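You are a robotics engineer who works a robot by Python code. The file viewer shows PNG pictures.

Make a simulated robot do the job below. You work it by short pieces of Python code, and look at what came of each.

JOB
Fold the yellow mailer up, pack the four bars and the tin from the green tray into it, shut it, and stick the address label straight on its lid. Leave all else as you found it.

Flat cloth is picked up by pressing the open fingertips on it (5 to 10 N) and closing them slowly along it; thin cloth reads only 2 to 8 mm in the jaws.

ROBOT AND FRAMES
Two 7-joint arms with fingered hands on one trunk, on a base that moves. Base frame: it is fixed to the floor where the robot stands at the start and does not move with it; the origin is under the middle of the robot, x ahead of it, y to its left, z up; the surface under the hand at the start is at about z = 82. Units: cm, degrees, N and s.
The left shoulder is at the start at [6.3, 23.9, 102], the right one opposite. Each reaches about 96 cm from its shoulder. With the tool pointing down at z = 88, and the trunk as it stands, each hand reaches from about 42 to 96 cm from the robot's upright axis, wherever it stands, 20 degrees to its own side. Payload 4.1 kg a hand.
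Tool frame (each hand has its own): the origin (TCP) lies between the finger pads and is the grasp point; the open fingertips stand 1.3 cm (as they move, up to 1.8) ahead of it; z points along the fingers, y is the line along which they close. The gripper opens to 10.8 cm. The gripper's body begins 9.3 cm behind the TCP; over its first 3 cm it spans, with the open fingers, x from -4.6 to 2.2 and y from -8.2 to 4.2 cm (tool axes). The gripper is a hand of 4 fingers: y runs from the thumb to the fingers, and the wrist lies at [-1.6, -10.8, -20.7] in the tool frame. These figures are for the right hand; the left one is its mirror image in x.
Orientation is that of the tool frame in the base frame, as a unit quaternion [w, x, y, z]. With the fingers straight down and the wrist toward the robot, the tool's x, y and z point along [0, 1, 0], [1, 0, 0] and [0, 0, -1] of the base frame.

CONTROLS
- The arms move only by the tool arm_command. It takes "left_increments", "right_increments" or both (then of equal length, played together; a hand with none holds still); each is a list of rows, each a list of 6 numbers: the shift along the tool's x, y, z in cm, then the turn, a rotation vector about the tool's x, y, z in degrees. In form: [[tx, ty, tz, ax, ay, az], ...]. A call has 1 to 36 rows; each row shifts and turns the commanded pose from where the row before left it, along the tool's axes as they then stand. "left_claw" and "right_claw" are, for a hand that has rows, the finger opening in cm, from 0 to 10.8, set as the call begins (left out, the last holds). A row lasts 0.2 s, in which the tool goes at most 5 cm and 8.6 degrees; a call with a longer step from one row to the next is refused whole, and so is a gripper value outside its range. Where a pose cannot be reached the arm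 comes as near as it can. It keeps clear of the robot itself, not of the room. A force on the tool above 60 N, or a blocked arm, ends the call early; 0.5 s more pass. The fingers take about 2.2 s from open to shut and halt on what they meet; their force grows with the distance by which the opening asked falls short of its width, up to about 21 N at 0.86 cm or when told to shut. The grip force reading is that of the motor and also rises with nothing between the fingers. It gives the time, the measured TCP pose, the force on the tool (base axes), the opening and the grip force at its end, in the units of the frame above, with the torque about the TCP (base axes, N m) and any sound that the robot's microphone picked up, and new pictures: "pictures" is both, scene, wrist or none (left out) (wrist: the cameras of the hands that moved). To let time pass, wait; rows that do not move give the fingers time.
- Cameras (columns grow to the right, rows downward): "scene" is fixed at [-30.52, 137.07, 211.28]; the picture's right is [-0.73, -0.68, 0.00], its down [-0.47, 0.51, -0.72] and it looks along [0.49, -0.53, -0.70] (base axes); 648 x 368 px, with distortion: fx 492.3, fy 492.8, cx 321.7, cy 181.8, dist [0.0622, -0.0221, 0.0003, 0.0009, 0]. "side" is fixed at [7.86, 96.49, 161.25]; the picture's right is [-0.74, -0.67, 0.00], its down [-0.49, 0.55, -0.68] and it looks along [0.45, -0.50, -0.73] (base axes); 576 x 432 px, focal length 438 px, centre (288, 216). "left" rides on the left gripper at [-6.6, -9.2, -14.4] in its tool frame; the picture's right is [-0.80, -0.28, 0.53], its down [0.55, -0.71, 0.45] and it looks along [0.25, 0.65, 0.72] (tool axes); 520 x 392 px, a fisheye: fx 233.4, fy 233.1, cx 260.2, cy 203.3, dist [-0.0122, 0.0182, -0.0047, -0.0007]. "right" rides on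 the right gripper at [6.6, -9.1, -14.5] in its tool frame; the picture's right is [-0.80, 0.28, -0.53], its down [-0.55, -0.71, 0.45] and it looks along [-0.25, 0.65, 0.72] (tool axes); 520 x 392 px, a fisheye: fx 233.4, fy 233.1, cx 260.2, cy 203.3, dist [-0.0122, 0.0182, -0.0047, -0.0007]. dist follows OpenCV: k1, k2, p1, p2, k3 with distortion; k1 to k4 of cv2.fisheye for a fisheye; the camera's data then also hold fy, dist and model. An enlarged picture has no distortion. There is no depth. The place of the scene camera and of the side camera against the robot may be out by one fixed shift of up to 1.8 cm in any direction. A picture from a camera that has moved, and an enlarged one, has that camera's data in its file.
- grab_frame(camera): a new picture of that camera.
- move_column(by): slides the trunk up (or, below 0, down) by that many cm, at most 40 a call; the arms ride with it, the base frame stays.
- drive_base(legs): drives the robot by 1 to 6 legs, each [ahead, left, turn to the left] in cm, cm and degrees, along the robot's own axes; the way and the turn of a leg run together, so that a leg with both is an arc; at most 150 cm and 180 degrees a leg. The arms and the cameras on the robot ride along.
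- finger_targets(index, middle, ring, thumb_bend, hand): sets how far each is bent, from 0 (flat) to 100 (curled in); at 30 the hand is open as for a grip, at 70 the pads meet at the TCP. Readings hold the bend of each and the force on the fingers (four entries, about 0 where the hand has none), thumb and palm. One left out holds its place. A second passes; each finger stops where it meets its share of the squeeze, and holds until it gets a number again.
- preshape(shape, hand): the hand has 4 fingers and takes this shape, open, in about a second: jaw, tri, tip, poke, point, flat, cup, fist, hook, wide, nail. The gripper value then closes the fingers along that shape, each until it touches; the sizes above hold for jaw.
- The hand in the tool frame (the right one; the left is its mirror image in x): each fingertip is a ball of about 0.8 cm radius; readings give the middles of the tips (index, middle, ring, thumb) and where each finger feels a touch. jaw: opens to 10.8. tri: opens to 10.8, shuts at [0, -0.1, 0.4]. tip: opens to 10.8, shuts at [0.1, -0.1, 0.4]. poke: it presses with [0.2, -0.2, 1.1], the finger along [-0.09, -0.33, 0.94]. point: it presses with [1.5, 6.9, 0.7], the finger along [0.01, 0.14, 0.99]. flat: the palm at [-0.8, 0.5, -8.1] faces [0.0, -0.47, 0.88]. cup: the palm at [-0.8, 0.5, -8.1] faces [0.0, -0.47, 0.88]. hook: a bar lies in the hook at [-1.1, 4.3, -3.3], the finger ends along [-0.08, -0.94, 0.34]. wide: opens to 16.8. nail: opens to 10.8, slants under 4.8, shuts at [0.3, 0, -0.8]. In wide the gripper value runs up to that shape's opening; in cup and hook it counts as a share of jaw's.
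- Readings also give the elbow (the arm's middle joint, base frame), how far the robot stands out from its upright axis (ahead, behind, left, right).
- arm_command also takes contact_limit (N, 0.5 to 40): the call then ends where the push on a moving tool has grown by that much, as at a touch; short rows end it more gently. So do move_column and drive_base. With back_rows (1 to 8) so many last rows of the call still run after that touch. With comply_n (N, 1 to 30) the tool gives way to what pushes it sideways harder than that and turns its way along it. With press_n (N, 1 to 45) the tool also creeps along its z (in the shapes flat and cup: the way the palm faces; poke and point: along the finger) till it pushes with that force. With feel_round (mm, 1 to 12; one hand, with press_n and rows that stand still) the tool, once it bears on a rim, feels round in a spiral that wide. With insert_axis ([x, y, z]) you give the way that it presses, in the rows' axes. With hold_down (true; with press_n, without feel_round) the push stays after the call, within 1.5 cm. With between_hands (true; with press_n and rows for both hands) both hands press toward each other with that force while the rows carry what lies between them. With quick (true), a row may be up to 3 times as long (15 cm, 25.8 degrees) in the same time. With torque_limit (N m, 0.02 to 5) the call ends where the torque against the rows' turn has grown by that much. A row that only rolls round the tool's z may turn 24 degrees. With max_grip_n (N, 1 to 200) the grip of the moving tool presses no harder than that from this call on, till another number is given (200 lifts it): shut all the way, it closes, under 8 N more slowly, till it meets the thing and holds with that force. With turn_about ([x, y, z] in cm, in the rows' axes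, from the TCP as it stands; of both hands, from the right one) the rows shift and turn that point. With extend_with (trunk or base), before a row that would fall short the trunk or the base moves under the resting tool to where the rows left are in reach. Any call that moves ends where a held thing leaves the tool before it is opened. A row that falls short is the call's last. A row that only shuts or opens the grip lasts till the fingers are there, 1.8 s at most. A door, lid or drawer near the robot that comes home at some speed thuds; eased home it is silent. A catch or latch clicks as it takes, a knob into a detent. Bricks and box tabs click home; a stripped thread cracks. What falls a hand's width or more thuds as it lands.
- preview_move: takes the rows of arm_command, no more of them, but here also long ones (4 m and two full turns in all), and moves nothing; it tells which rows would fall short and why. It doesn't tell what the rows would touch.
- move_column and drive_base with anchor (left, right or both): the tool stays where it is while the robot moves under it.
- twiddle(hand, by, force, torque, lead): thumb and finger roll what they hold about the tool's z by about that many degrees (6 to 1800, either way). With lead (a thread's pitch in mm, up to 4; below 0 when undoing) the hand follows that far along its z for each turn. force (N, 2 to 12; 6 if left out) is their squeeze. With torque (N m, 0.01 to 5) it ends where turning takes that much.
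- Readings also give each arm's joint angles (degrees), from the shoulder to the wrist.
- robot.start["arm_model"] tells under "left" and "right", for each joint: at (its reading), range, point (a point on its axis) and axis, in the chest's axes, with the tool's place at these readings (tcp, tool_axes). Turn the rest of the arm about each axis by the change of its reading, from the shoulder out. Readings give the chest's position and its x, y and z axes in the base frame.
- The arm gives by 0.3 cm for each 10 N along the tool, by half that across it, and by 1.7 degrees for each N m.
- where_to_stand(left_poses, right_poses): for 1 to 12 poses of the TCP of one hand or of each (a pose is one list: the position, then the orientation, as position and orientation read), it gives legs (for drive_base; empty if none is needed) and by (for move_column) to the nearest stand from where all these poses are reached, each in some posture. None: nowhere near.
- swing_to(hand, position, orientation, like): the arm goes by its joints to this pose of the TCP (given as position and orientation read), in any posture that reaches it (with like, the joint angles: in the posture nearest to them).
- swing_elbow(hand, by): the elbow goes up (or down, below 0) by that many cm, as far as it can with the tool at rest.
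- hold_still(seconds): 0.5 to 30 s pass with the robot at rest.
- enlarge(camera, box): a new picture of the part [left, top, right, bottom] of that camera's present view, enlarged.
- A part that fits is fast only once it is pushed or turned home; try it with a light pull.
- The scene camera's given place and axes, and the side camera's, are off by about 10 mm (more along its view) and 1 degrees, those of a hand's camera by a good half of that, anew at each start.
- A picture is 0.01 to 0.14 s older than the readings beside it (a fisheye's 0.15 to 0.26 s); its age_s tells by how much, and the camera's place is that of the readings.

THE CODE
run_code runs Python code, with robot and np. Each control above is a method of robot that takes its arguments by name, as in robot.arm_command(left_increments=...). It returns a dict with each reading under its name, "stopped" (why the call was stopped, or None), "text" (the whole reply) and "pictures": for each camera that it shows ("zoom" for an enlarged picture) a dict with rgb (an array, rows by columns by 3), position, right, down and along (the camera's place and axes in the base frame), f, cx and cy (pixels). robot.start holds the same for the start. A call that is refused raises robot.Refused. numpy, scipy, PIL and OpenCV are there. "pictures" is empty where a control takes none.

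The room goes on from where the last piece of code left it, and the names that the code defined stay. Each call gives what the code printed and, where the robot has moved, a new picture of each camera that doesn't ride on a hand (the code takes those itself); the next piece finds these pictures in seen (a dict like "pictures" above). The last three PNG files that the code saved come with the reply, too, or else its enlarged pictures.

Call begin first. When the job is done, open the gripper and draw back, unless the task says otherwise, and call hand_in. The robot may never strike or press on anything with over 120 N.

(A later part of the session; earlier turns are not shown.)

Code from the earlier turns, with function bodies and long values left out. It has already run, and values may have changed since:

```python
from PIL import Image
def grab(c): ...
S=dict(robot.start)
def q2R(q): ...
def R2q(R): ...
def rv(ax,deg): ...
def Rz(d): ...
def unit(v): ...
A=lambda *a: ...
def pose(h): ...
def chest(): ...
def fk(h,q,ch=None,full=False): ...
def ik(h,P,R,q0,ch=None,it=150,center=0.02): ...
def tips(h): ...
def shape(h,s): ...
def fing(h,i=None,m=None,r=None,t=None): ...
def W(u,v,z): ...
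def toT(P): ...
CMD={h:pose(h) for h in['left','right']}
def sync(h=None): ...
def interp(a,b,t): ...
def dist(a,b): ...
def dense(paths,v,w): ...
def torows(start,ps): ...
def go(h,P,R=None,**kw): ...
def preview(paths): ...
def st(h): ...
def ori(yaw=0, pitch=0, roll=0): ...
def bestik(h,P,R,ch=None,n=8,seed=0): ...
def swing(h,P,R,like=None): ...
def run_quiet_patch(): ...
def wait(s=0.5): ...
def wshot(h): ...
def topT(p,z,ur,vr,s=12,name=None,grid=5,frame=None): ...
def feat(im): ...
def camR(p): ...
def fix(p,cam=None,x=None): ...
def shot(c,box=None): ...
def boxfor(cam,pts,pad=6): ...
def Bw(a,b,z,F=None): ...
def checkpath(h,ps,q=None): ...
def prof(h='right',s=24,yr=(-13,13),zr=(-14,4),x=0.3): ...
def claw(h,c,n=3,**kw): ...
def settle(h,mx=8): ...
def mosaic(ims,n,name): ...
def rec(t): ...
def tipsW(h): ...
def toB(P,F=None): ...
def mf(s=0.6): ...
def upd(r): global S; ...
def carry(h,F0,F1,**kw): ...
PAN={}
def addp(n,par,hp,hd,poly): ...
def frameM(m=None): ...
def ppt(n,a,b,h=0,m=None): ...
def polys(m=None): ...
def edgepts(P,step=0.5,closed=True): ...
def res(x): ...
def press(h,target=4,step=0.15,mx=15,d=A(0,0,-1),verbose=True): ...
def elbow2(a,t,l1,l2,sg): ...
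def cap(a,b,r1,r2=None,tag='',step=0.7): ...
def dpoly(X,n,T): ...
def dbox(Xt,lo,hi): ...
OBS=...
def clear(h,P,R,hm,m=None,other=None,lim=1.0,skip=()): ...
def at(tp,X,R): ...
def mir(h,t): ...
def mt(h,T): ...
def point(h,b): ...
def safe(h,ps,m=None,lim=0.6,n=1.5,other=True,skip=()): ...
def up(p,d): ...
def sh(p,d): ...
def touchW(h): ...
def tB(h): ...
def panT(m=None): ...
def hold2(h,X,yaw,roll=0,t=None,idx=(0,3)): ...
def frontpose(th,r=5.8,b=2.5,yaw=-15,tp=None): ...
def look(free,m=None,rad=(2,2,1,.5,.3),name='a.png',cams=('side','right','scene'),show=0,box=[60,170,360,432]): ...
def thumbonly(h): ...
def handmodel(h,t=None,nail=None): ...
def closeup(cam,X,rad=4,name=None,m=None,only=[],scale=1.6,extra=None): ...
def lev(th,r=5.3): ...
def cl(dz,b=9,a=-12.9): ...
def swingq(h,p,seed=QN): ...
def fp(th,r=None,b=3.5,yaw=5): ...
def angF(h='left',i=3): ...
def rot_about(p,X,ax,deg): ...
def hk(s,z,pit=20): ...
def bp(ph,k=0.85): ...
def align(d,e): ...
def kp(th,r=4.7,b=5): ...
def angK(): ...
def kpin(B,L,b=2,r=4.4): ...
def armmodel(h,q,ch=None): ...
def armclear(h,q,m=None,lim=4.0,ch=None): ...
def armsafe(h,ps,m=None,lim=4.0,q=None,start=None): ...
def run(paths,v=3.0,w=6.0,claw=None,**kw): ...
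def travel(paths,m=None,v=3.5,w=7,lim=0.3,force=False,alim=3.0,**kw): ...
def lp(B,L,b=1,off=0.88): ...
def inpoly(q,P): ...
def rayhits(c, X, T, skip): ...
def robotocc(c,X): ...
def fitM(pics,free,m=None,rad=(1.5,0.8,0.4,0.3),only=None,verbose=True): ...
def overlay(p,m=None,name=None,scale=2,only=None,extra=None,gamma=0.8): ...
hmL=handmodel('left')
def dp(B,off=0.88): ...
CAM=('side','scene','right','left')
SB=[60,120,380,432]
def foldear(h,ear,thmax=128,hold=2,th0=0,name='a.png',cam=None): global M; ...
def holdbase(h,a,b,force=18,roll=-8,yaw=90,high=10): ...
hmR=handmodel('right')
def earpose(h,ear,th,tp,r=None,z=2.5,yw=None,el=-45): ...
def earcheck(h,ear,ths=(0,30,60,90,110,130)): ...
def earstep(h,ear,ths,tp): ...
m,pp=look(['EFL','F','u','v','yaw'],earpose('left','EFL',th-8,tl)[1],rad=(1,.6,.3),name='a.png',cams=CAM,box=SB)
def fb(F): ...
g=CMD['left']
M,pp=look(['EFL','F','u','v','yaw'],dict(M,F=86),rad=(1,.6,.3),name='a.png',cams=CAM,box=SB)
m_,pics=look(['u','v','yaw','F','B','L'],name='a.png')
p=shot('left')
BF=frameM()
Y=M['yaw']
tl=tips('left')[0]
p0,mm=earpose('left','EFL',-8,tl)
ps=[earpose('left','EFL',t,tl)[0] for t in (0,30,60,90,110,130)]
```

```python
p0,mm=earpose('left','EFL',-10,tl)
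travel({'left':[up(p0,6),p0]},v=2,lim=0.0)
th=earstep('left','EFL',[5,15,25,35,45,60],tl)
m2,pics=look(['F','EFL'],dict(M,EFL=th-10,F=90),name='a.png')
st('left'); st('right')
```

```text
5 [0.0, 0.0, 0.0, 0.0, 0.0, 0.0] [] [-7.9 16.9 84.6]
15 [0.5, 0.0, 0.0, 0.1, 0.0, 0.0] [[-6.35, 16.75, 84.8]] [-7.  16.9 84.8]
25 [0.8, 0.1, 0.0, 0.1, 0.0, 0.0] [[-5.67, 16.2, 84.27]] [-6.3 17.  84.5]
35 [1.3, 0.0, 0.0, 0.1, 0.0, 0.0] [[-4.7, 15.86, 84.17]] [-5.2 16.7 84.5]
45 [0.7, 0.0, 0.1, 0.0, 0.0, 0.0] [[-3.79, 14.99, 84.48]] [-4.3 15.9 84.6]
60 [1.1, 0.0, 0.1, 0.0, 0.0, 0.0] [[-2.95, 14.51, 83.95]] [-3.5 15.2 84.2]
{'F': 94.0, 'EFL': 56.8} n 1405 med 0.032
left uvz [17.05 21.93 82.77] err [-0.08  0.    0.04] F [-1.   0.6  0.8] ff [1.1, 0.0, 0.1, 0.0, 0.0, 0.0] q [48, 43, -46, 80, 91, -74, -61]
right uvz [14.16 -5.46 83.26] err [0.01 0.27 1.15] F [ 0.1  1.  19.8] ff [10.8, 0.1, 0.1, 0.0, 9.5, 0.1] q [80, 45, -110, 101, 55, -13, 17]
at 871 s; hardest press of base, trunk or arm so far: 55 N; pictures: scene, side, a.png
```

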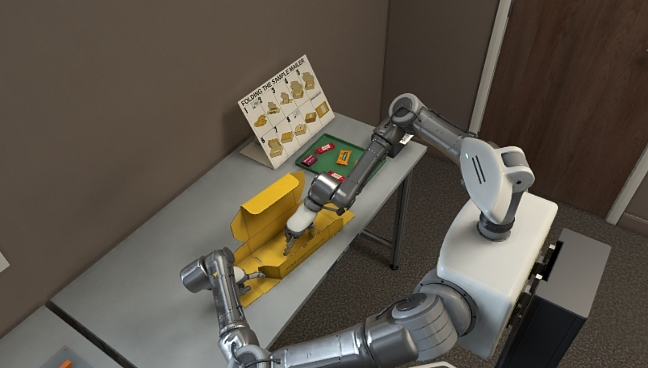

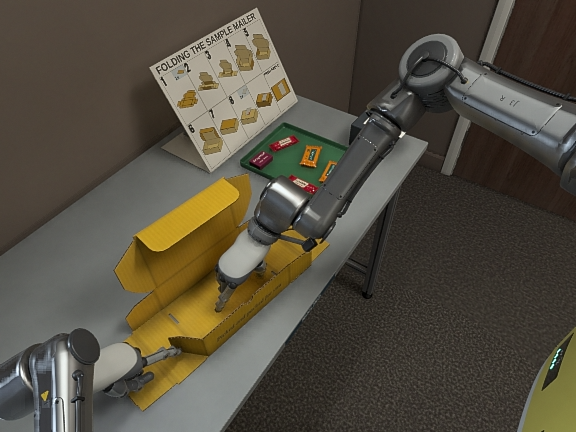

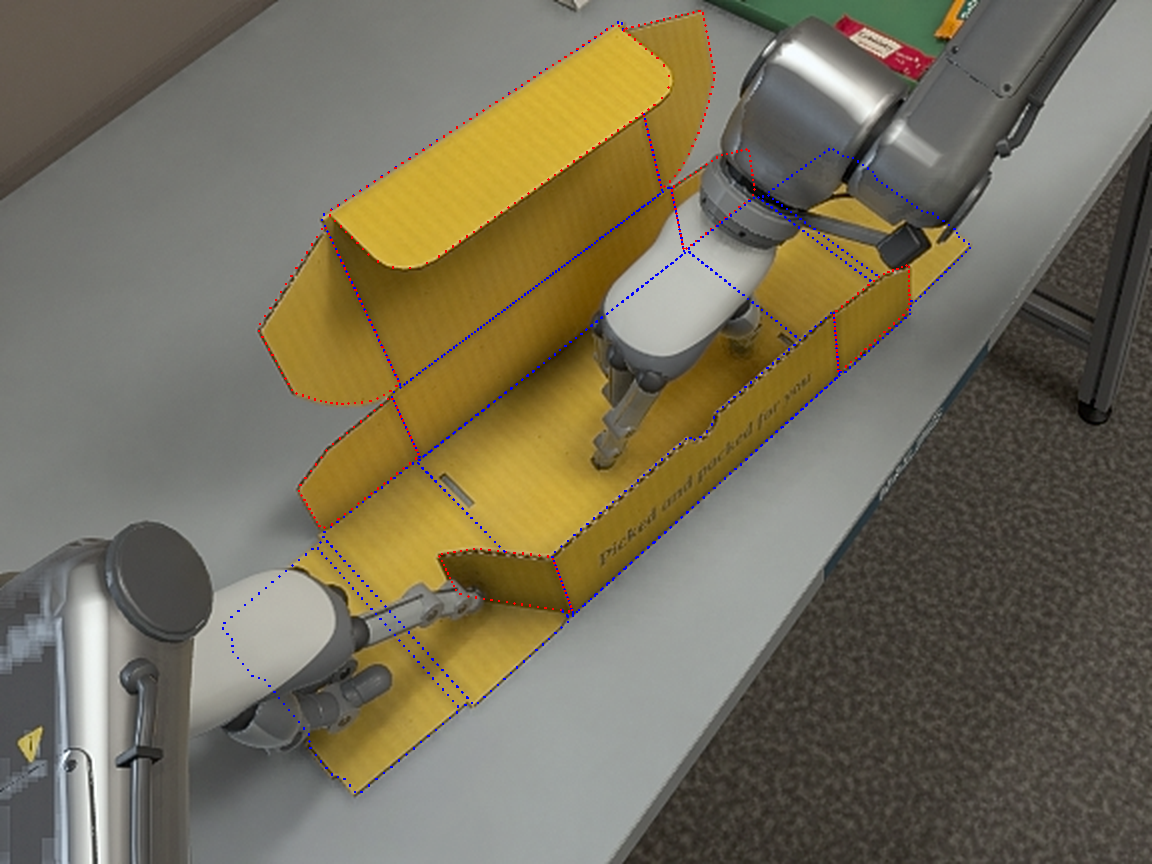

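```python
th=earstep('left','EFL',[70,80,90,100,110,120,128],tl)
m2,pics=look(['F','EFL'],dict(M,EFL=th-5,F=88),name='a.png')
st('left'); st('right')
```

```text
70 [0.5, 0.0, 0.1, 0.0, 0.1, 0.0] [[-2.41, 13.28, 84.43]] [-2.9 14.2 84.6]
80 [0.8, 0.1, 0.1, 0.1, 0.0, 0.0] [[-1.87, 12.79, 83.95]] [-2.3 13.6 84.4]
90 [1.0, 0.0, 0.0, 0.0, 0.1, 0.0] [[-2.83, 11.53, 84.32]] [-2.4 12.5 84.6]
100 [0.7, 0.0, 0.0, 0.0, 0.0, 0.0] [[-2.77, 10.4, 84.73]] [-2.4 11.2 84.8]
110 [1.0, 0.0, 0.1, 0.1, 0.0, 0.1] [[-2.63, 9.72, 84.66]] [-2.3 10.6 84.7]
120 [0.9, 0.0, 0.1, 0.0, 0.0, 0.0] [[-2.87, 8.6, 84.55]] [-2.5  9.4 84.6]
128 [0.8, 0.1, 0.0, 0.0, 0.0, 0.0] [[-3.13, 8.09, 84.61]] [-2.8  9.  84.7]
{'F': 89.3, 'EFL': 128.2} n 1311 med 0.029
left uvz [16.82 16.12 82.91] err [ 0.1   0.08 -0.08] F [ 0.5  0.8 -0.1] ff [0.8, 0.1, 0.0, 0.0, 0.0, 0.0] q [49, 39, -47, 83, 87, -73, -55]
right uvz [14.18 -5.46 83.27] err [0.03 0.26 1.16] F [ 0.6  0.8 19.5] ff [10.6, 0.1, 0.1, 0.0, 9.7, 0.0] q [80, 45, -110, 101, 55, -14, 17]
at 880 s; hardest press of base, trunk or arm so far: 55 N; pictures: scene, side, a.png
```

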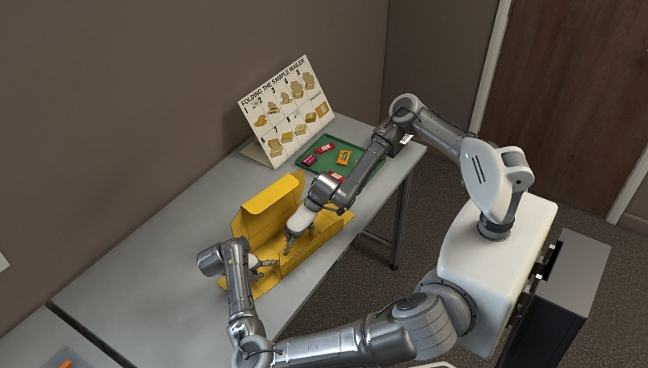

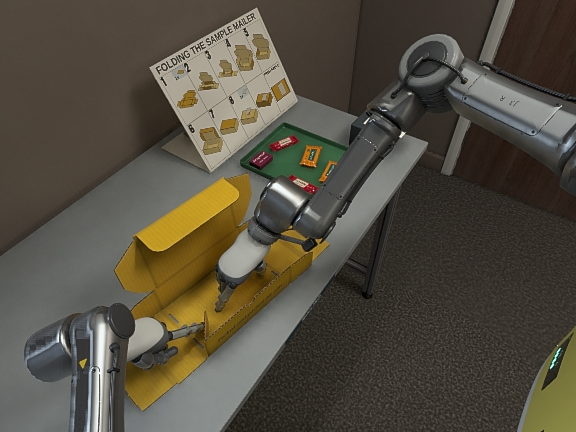

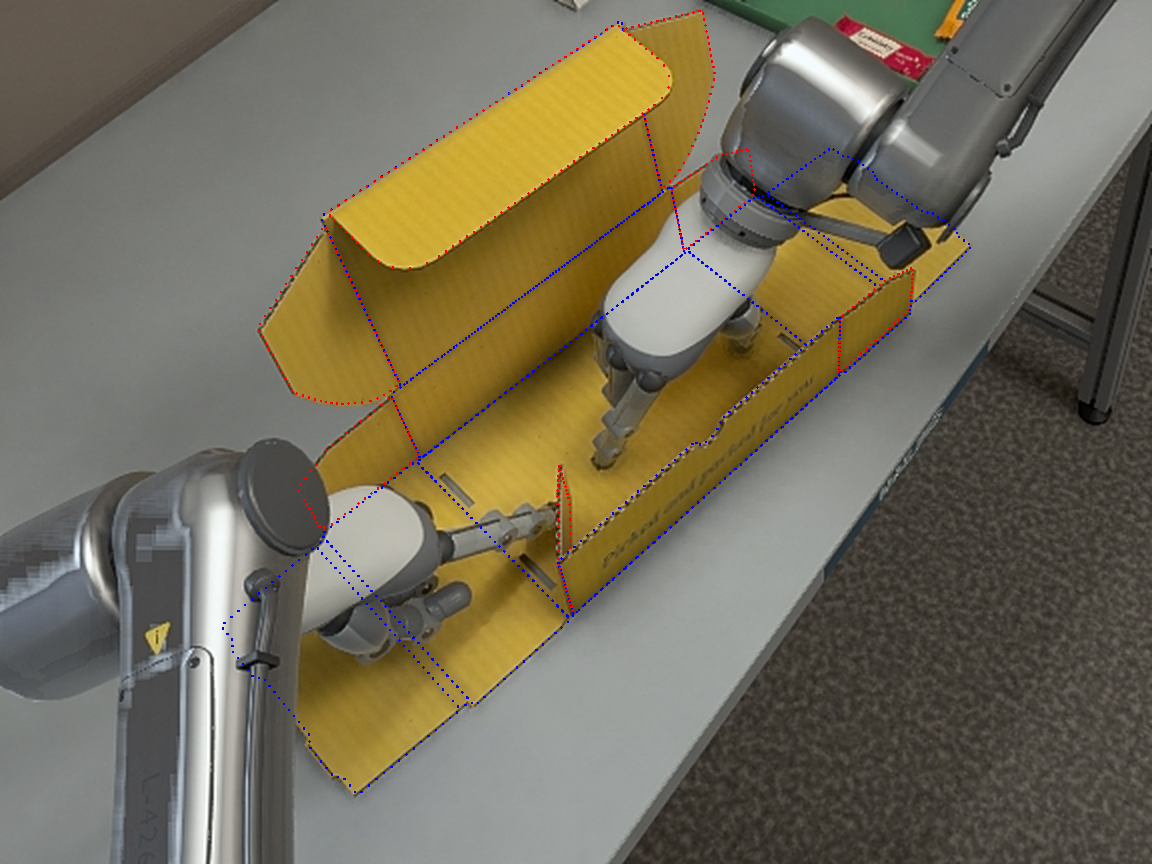

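```python
run({'left':[earpose('left','EFL',t,tl)[0] for t in (115,100,85,70)]},v=1,w=4)
go('left',CMD['left'][0]+BF[1]@A(0,2,2))
wait(1)
m2,pics=look(['F','EFL'],dict(M,EFL=92,F=87),name='a.png')
st('left'); st('right')
```

```text
{'F': 88.5, 'EFL': 94.5} n 1440 med 0.033
left uvz [18.05 23.08 84.85] err [0.09 0.04 0.08] F [-0.2 -0.5 -0.3] ff [0.0, 0.1, 0.0, 0.1, 0.0, 0.1] q [50, 44, -45, 79, 93, -76, -62]
right uvz [14.18 -5.47 83.27] err [0.03 0.25 1.16] F [-0.1  0.2 20.7] ff [10.7, 0.1, 0.1, 0.0, 9.6, 0.0] q [79, 45, -110, 101, 55, -14, 17]
at 886 s; hardest press of base, trunk or arm so far: 55 N; pictures: scene, side, a.png
```

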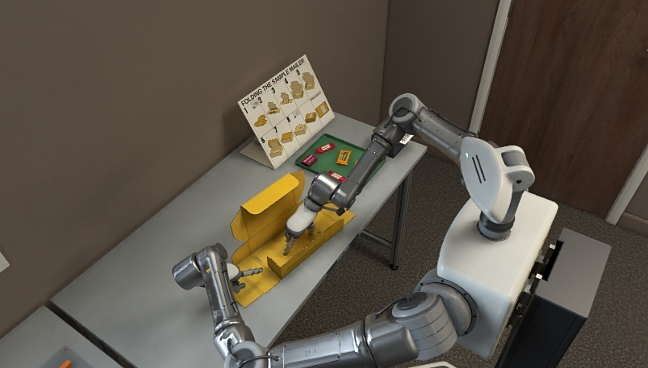

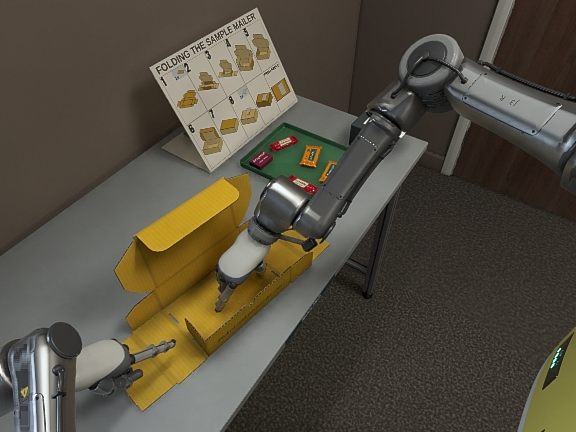

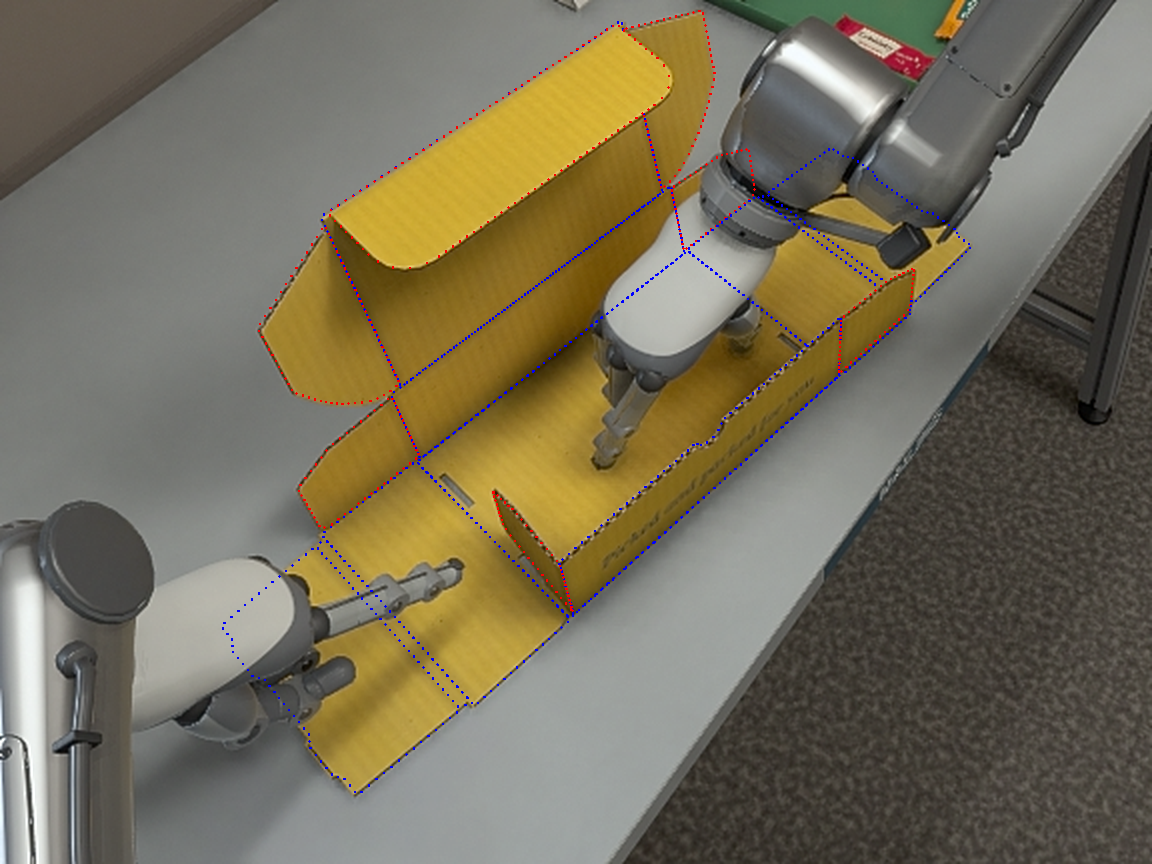

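```python
M.update(m2)
earcheck('left','EBL',(-10,0,30,60,90,110,125))
ps=[earpose('left','EBL',t,tl)[0] for t in (-10,0,30,60,90,110,130)]
for x in checkpath('left',ps): print(x)
p0=ps[0]
a1=sh(CMD['left'],BF[1]@A(0,8,1))
a2=sh(p0,BF[1]@A(0,7,1))
print(safe('left',[a1,a2,p0],lim=0.8), armsafe('left',[a1,a2,p0]+ps[1:]))
```

```text
EBL -10 {'EBL:idx': -0.5, 'EBL:idxtip': -0.3}
EBL 0 {'EBL:idx': -0.2, 'EBL:idxtip': -0.1}
EBL 30 {'EBL:idx': 0.3, 'EBL:idxtip': 0.0}
EBL 60 {'EBL:idx': 0.6, 'EBL:idxtip': 0.0}
EBL 90 {'EBL:idxtip': 0.0}
EBL 110 {'EBL:idxtip': 0.0}
EBL 125 {'EBL:idxtip': 0.0}
([66, 24, -44, 31, 90, -76, -89], np.float64(2.31), np.float64(6.0), 29, [-4.0, 30.0, 113.0])
([67, 24, -44, 29, 91, -78, -90], np.float64(2.01), np.float64(4.3), 27, [-4.0, 29.0, 113.0])
([57, 33, -44, 53, 90, -75, -68], np.float64(0.0), np.float64(0.0), 40, [-8.0, 37.0, 110.0])
([48, 41, -46, 78, 84, -66, -43], np.float64(0.0), np.float64(0.0), 49, [-12.0, 43.0, 108.0])
([47, 43, -49, 87, 79, -62, -32], np.float64(0.0), np.float64(0.0), 53, [-13.0, 44.0, 107.0])
([47, 42, -50, 88, 78, -61, -29], np.float64(0.0), np.float64(0.0), 54, [-13.0, 44.0, 107.0])
([49, 41, -52, 87, 77, -61, -28], np.float64(0.0), np.float64(0.0), 54, [-12.0, 42.0, 107.0])
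{'EBL:idx': 0.7} {}
at 886 s; hardest press of base, trunk or arm so far: 55 N; pictures: none, as the robot has not moved
```

```python
travel({'left':[a1]})
hpR=CMD['right']
go('right',hpR[0]+A(0,0,2.5),v=0.6)
r=upd(robot.drive_base(legs=[[8,0,0]],anchor='both')); sync(); print(r['stopped'],S['robot x, y, heading'])
st('left'); st('right')
m2,pics=look(['u','v','yaw','F','B','L','EFL'],name='a.png'); M.update(m2); BF=frameM(); Y=M['yaw']
def earpose(h,ear,th,tp,r=None,z=2.5,yw=None,el=-45):
    s=1 if ear[2]=='L' else -1; fr=ear[1]=='F'; r=np.interp(th,[0,60],[5.7,5.2]) if r is None else r
    mm=dict(M,**{ear:th}); w='F' if fr else 'B'
    mm[w]=float(np.interp(th,[0,15,45,90,130],[M[w],M[w]+3,min(M[w]+4,93.5),min(M[w]+2,92.5),min(M[w],91)]))
    X=ppt(ear,(7.45+z)*(-1 if fr else 1),(11.25+r)*s,-0.88,mm)
    yw=(np.interp(th,[0,70],[80,85]) if fr else np.interp(th,[0,70],[96,66])) if yw is None else yw
    return at(tp,X,ori(Y-s*yw,el+41)),mm
earcheck('left','EBL',(-10,0,30,60,90,110,125))
ps=[earpose('left','EBL',t,tl)[0] for t in (-10,0,30,60,90,110,130)]
for x in checkpath('left',ps): print(x)
```

```text
None [-7.19, 64.4, 7.9]
left uvz [19.45 30.64 85.82] err [0. 0. 0.] F [-0.1  0.4  0.3] ff [0.0, 0.1, 0.1, 0.0, 0.0, 0.0] q [41, 57, -40, 93, 97, -76, -62]
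right uvz [13.87 -5.66 84.68] err [0. 0. 0.] F [ 0.3 -0.   0.2] ff [0.0, 0.0, 0.1, 0.0, 0.0, 0.0] q [71, 52, -101, 117, 39, -27, 27]
{'u': 16.1, 'v': -3.6, 'yaw': -9.5, 'F': 88.6, 'B': 85.8, 'L': -2.6, 'EFL': 94.9} n 1554 med 0.042
EBL -10 {'EBL:idx': -0.2, 'EBL:idxtip': -0.2}
EBL 0 {'EBL:idx': 0.0, 'EBL:idxtip': 0.0}
EBL 30 {'EBL:idx': 0.4, 'EBL:idxtip': 0.0}
EBL 60 {'EBL:idx': 0.7, 'EBL:idxtip': 0.0}
EBL 90 {'EBL:idxtip': 0.0}
EBL 110 {'EBL:idxtip': 0.0}
EBL 125 {'EBL:idxtip': 0.0}
([63, 28, -48, 40, 96, -84, -90], np.float64(0.0), np.float64(0.0), 31, [3.0, 32.0, 112.0])
([61, 31, -49, 47, 97, -83, -87], np.float64(0.0), np.float64(0.0), 32, [2.0, 35.0, 112.0])
([51, 44, -50, 77, 94, -71, -62], np.float64(0.0), np.float64(0.0), 44, [-4.0, 44.0, 109.0])
([44, 50, -51, 96, 85, -62, -38], np.float64(0.0), np.float64(0.0), 48, [-8.0, 48.0, 108.0])
([42, 51, -53, 103, 78, -58, -26], np.float64(0.0), np.float64(0.0), 41, [-9.0, 49.0, 108.0])
([43, 50, -54, 104, 76, -58, -23], np.float64(0.0), np.float64(0.0), 40, [-8.0, 48.0, 108.0])
([44, 48, -55, 104, 75, -58, -22], np.float64(0.0), np.float64(0.0), 40, [-7.0, 47.0, 108.0])
at 893 s; hardest press of base, trunk or arm so far: 55 N; pictures: scene, side, a.png
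```

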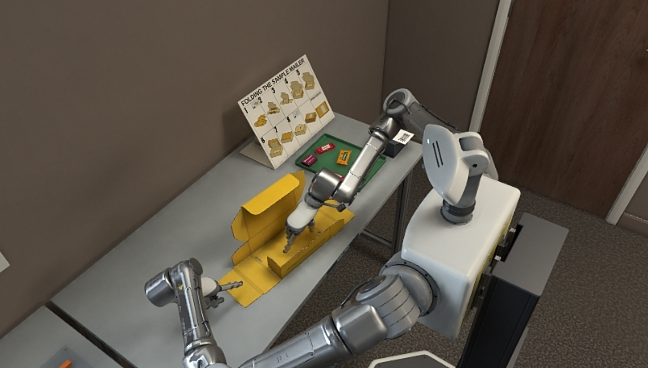

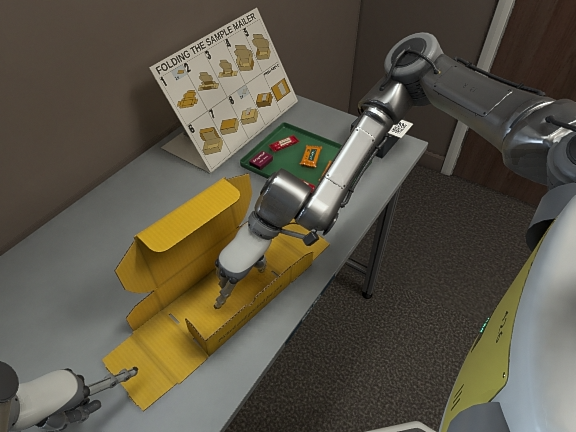

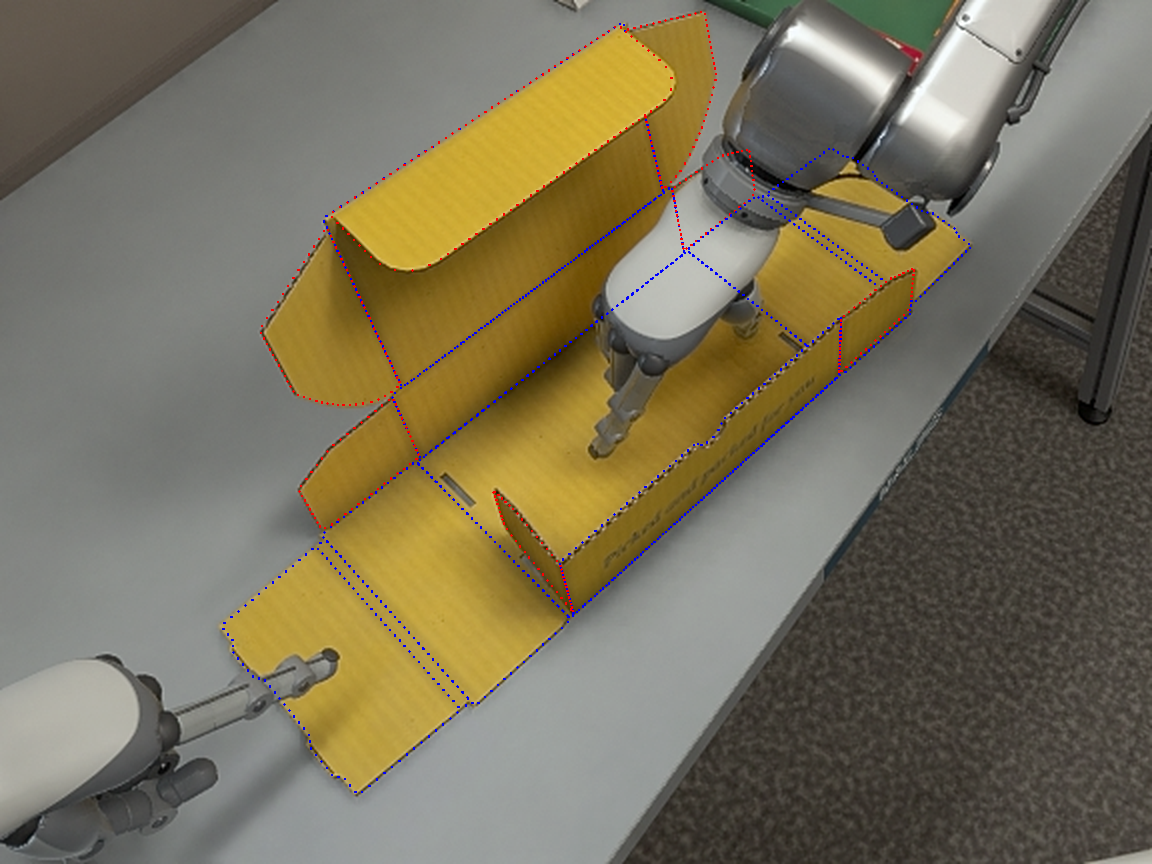

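```python
go('right',CMD['right'][0]+A(0,0,-1.4),v=0.5); press('right',18,0.2)
p0=earpose('left','EBL',-12,tl)[0]
travel({'left':[sh(p0,BF[1]@A(0,7,1)),p0]},v=2,lim=0.3)
th=earstep('left','EBL',[5,15,25,35,45,60],tl)
m2,pics=look(['B','L','EBL'],dict(M,EBL=th-10,B=90),name='a.png')
st('left'); st('right')
```

```text
press right [13.87 -5.66 82.08] [9.7, 0.1, 0.1, 0.0, 11.4, 0.0] [-1.1, -0.4, 20.7]
left hand would fall short: row 1 (row 1: the arm is stretched; short by 1.0 cm and 1.0 degrees; another posture of the arm reaches the last pose; with extend_with the robot looks for a place from which the rows are in reach)
left fingertips at the last pose, as now bent (base frame): [[59.8, 84.8, 84.9], [63.7, 95.8, 88.6], [65.3, 95.8, 89.4], [61.0, 92.2, 85.1]]
Traceback (most recent call last):
  File "code89", line 3, in <module>
    travel({'left':[sh(p0,BF[1]@A(0,7,1)),p0]},v=2,lim=0.3)
    ~~~~~~^^^^^^^^^^^^^^^^^^^^^^^^^^^^^^^^^^^^^^^^^^^^^^^^^
  File "code65", line 51, in travel
    if not t.startswith('every'): print(t); raise RuntimeError('reach')
                                            ^^^^^^^^^^^^^^^^^^^^^^^^^^^
RuntimeError: reach
at 897 s; hardest press of base, trunk or arm so far: 55 N; pictures: scene, side
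```

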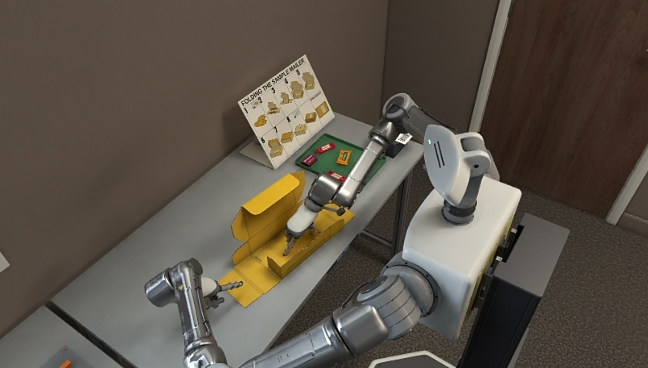

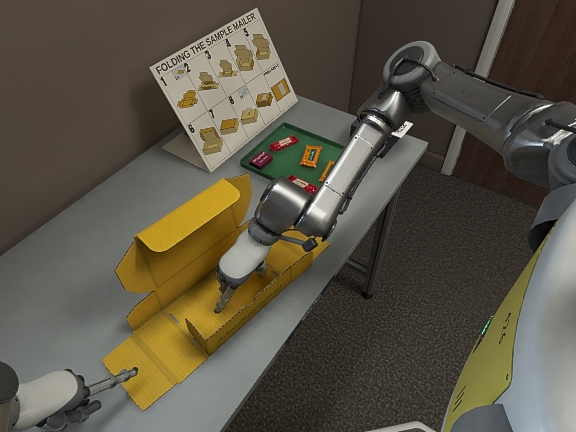

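```python
pa=sh(earpose('left','EBL',-12,tl,yw=80)[0],BF[1]@A(0,4,0.5))
pb=sh(earpose('left','EBL',-12,tl,yw=92)[0],BF[1]@A(0,2.5,0))
p0=earpose('left','EBL',-12,tl,yw=93)[0]
travel({'left':[sh(pa,BF[1]@A(-6,1,0)),pa,pb,p0]},v=2,lim=0.2)
th=earstep('left','EBL',[5,15,25,35,45,60],tl)
m2,pics=look(['B','L','EBL'],dict(M,EBL=th-10,B=90),name='a.png')
st('left'); st('right')
```

```text
5 [0.4, 0.0, 0.0, 0.0, 0.0, 0.0] [[7.07, 16.55, 85.22]] [ 7.8 16.8 85.2]
15 [0.6, 0.0, 0.0, 0.0, 0.0, 0.0] [[6.28, 16.86, 84.65]] [ 6.8 16.9 84.6]
25 [3.3, 0.1, 0.0, 0.0, 0.0, 0.0] [[5.73, 15.88, 84.75]] [ 6.2 16.5 84.9]
35 [4.5, 0.0, 0.1, 0.0, 0.0, 0.0] [[5.71, 16.06, 84.75]] [ 6.2 16.6 84.8]
45 [3.5, 0.0, 0.0, 0.0, 0.1, 0.0] [[5.09, 15.76, 84.73]] [ 5.5 16.3 84.8]
60 [2.3, 0.1, 0.0, 0.0, 0.1, 0.0] [[4.18, 14.17, 84.48]] [ 4.3 15.2 84.7]
{'B': 92.1, 'L': -2.4, 'EBL': 49.1} n 1469 med 0.059
left uvz [21.12 20.93 82.87] err [-0.1  -0.03  0.08] F [1.3 1.7 0.7] ff [2.3, 0.1, 0.0, 0.0, 0.1, 0.0] q [40, 48, -45, 97, 81, -66, -38]
right uvz [14.05 -5.8  83.1 ] err [ 0.18 -0.14  1.02] F [-2.3 -3.9 22.2] ff [7.5, 0.0, 0.1, 0.0, 15.0, 0.1] q [69, 50, -101, 115, 38, -27, 26]
at 908 s; hardest press of base, trunk or arm so far: 55 N; pictures: scene, side, a.png
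```

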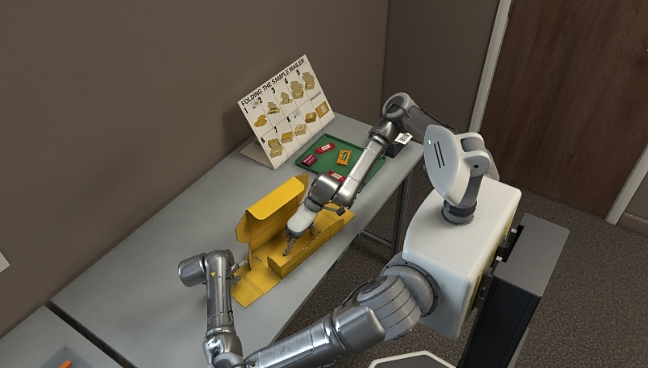

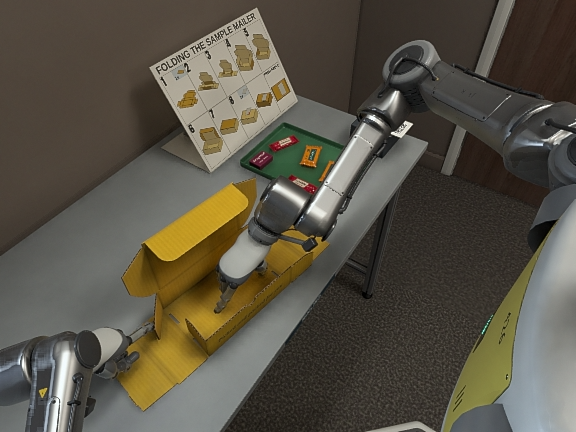

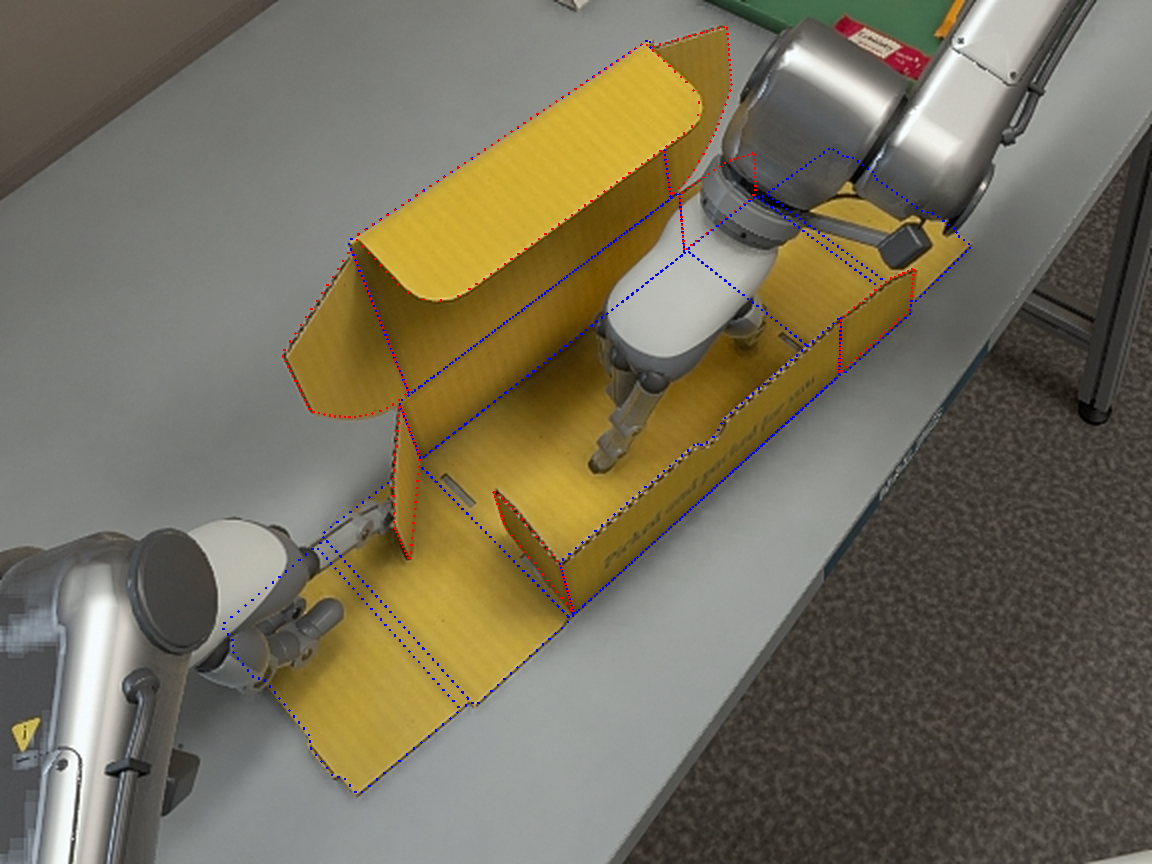

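```python
th=earstep('left','EBL',[70,80,90,100,110,120,126],tl)
m2,pics=look(['B','L','EBL'],dict(M,EBL=th-3,B=88),name='a.png')
st('left'); st('right')
```

```text
70 [1.5, 0.0, 0.0, 0.1, 0.0, 0.0] [[3.49, 13.19, 84.56]] [ 3.5 14.3 84.6]
80 [0.7, 0.0, 0.0, 0.0, 0.0, 0.0] [[2.78, 12.36, 84.63]] [ 2.9 13.3 84.8]
90 [0.8, 0.1, 0.0, 0.0, 0.0, 0.1] [[2.04, 11.16, 84.89]] [ 2.1 12.1 84.9]
100 [0.7, 0.1, 0.0, 0.0, 0.1, 0.0] [[2.25, 10.42, 84.76]] [ 2.3 11.3 84.8]
110 [0.8, 0.0, 0.0, 0.0, 0.0, 0.0] [[2.92, 9.78, 84.74]] [ 2.2 10.5 84.8]
120 [0.8, 0.0, 0.0, 0.1, 0.1, 0.0] [[3.2, 8.84, 84.7]] [ 2.5  9.6 84.7]
126 [0.8, 0.0, 0.0, 0.0, 0.0, 0.0] [[3.57, 8.42, 84.87]] [ 2.8  9.2 84.9]
{'B': 89.1, 'L': -2.7, 'EBL': 127.7} n 1431 med 0.054
left uvz [18.89 15.34 83.1 ] err [-0.09 -0.    0.05] F [-1.  -0.2  0.2] ff [0.8, 0.0, 0.0, 0.0, 0.0, 0.0] q [40, 45, -47, 104, 72, -65, -24]
right uvz [14.05 -5.79 83.1 ] err [ 0.18 -0.13  1.02] F [-1.5 -3.3 22.2] ff [7.2, 0.0, 0.0, 0.0, 15.0, 0.0] q [69, 50, -101, 115, 38, -27, 26]
at 915 s; hardest press of base, trunk or arm so far: 55 N; pictures: scene, side, a.png
```

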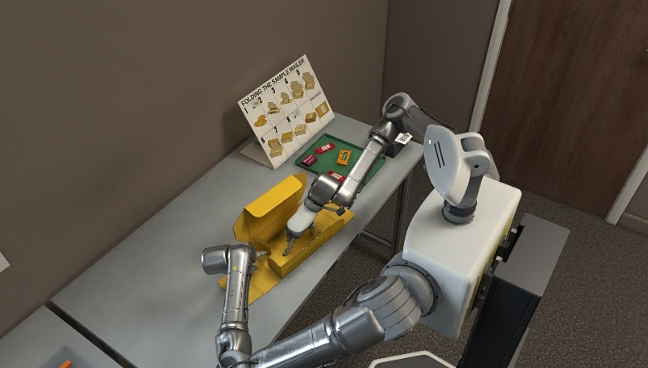

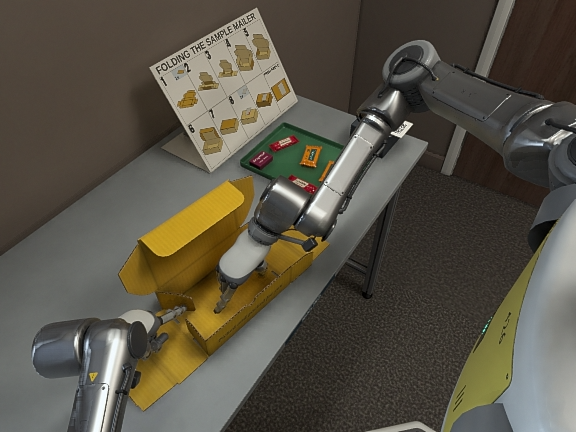

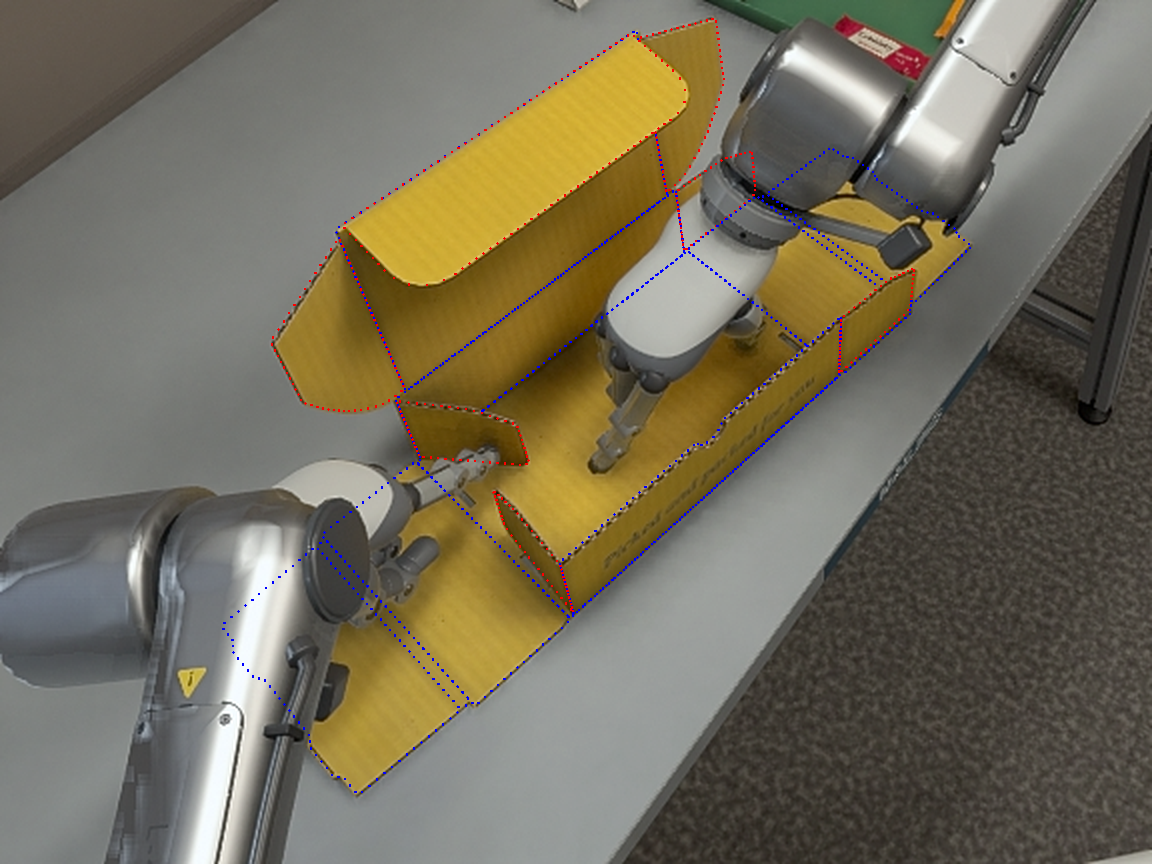

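```python
run({'left':[earpose('left','EBL',t,tl)[0] for t in (115,100,85,72)]},v=1,w=4)
go('left',CMD['left'][0]+BF[1]@A(-1,4,3))
wait(1)
m2,pics=look(['u','v','yaw','F','B','L','EBL','EFL','DL','DR','K'],dict(M,EBL=92,B=87),name='a.png')
M.update(m2); BF=frameM(); Y=M['yaw']
st('left'); st('right')
```

```text
{'u': 16.1, 'v': -3.5, 'yaw': -9.4, 'F': 88.4, 'B': 89.2, 'L': -3.0, 'EBL': 87.4, 'EFL': 95.9, 'DL': 16.0, 'DR': 2.9, 'K': 104.3} n 1578 med 0.052
left uvz [19.53 24.15 85.86] err [ 0.16 -0.04  0.02] F [ 0.2 -0.5 -0.2] ff [0.0, 0.1, 0.1, 0.0, 0.0, 0.0] q [38, 54, -42, 103, 82, -66, -33]
right uvz [14.15 -5.73 83.08] err [ 0.28 -0.07  1.  ] F [-2.2 -3.4 21.5] ff [7.3, 0.0, 0.0, 0.0, 15.1, 0.0] q [69, 50, -101, 115, 38, -27, 26]
at 919 s; hardest press of base, trunk or arm so far: 55 N; pictures: scene, side, a.png
```

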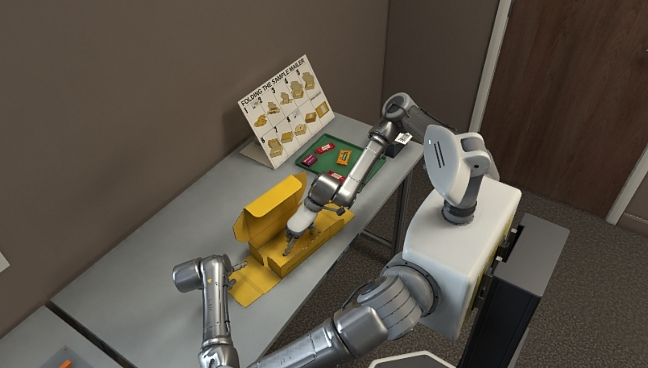

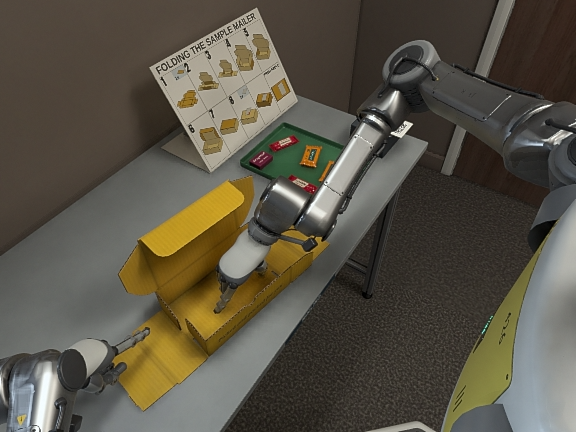

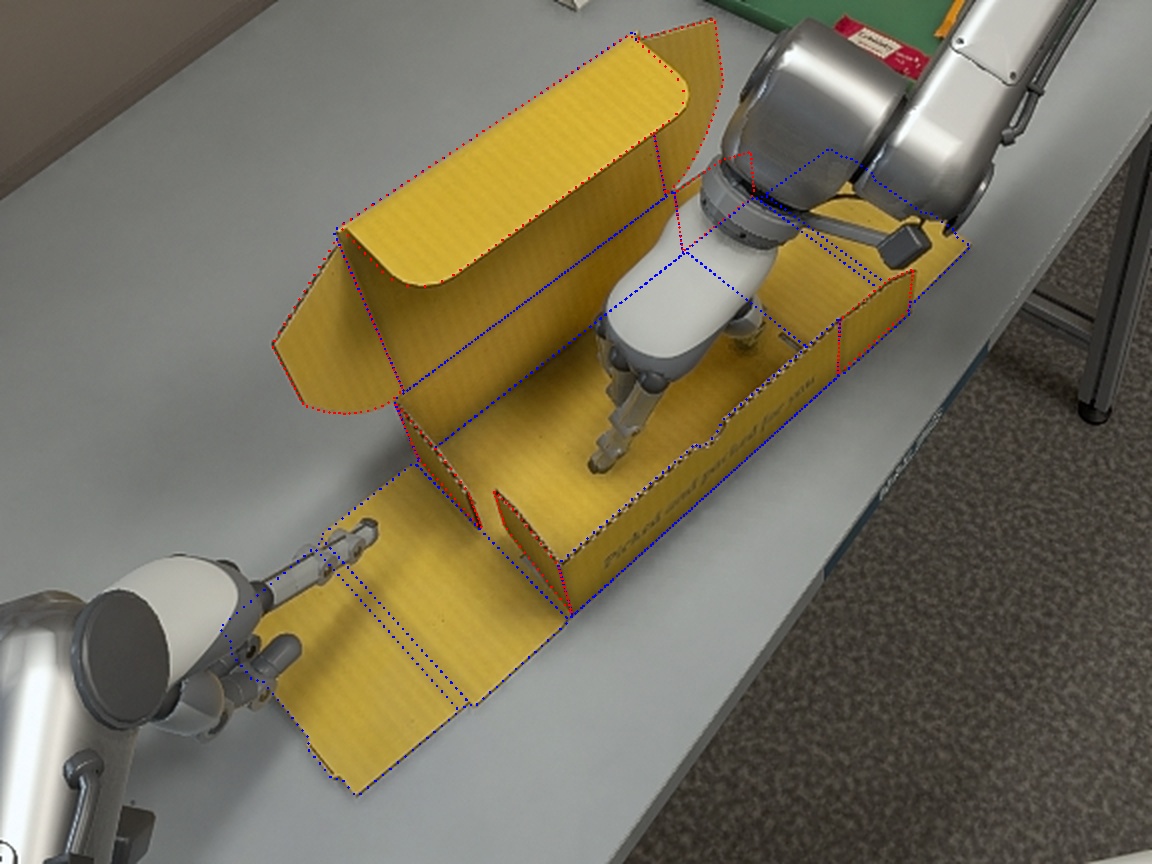

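```python
run({'left':[earpose('left','EBL',t,tl)[0] for t in (72,85,100,115,128)]},v=1,w=4)
print(S['left_finger forces']); wait(1.5)
run({'left':[earpose('left','EBL',t,tl)[0] for t in (115,100,85,72)]},v=1,w=4)
go('left',CMD['left'][0]+BF[1]@A(-1,4,3))
m2,pics=look(['F','B','L','EBL','EFL'],dict(M,EBL=92,B=88),name='a.png')
M.update(m2)
```

```text
[1.0, 0.0, 0.0, 0.0, 0.0, 0.0]
{'F': 88.4, 'B': 89.1, 'L': -3.0, 'EBL': 96.2, 'EFL': 95.6} n 1580 med 0.054
at 927 s; hardest press of base, trunk or arm so far: 55 N; pictures: scene, side, a.png
```

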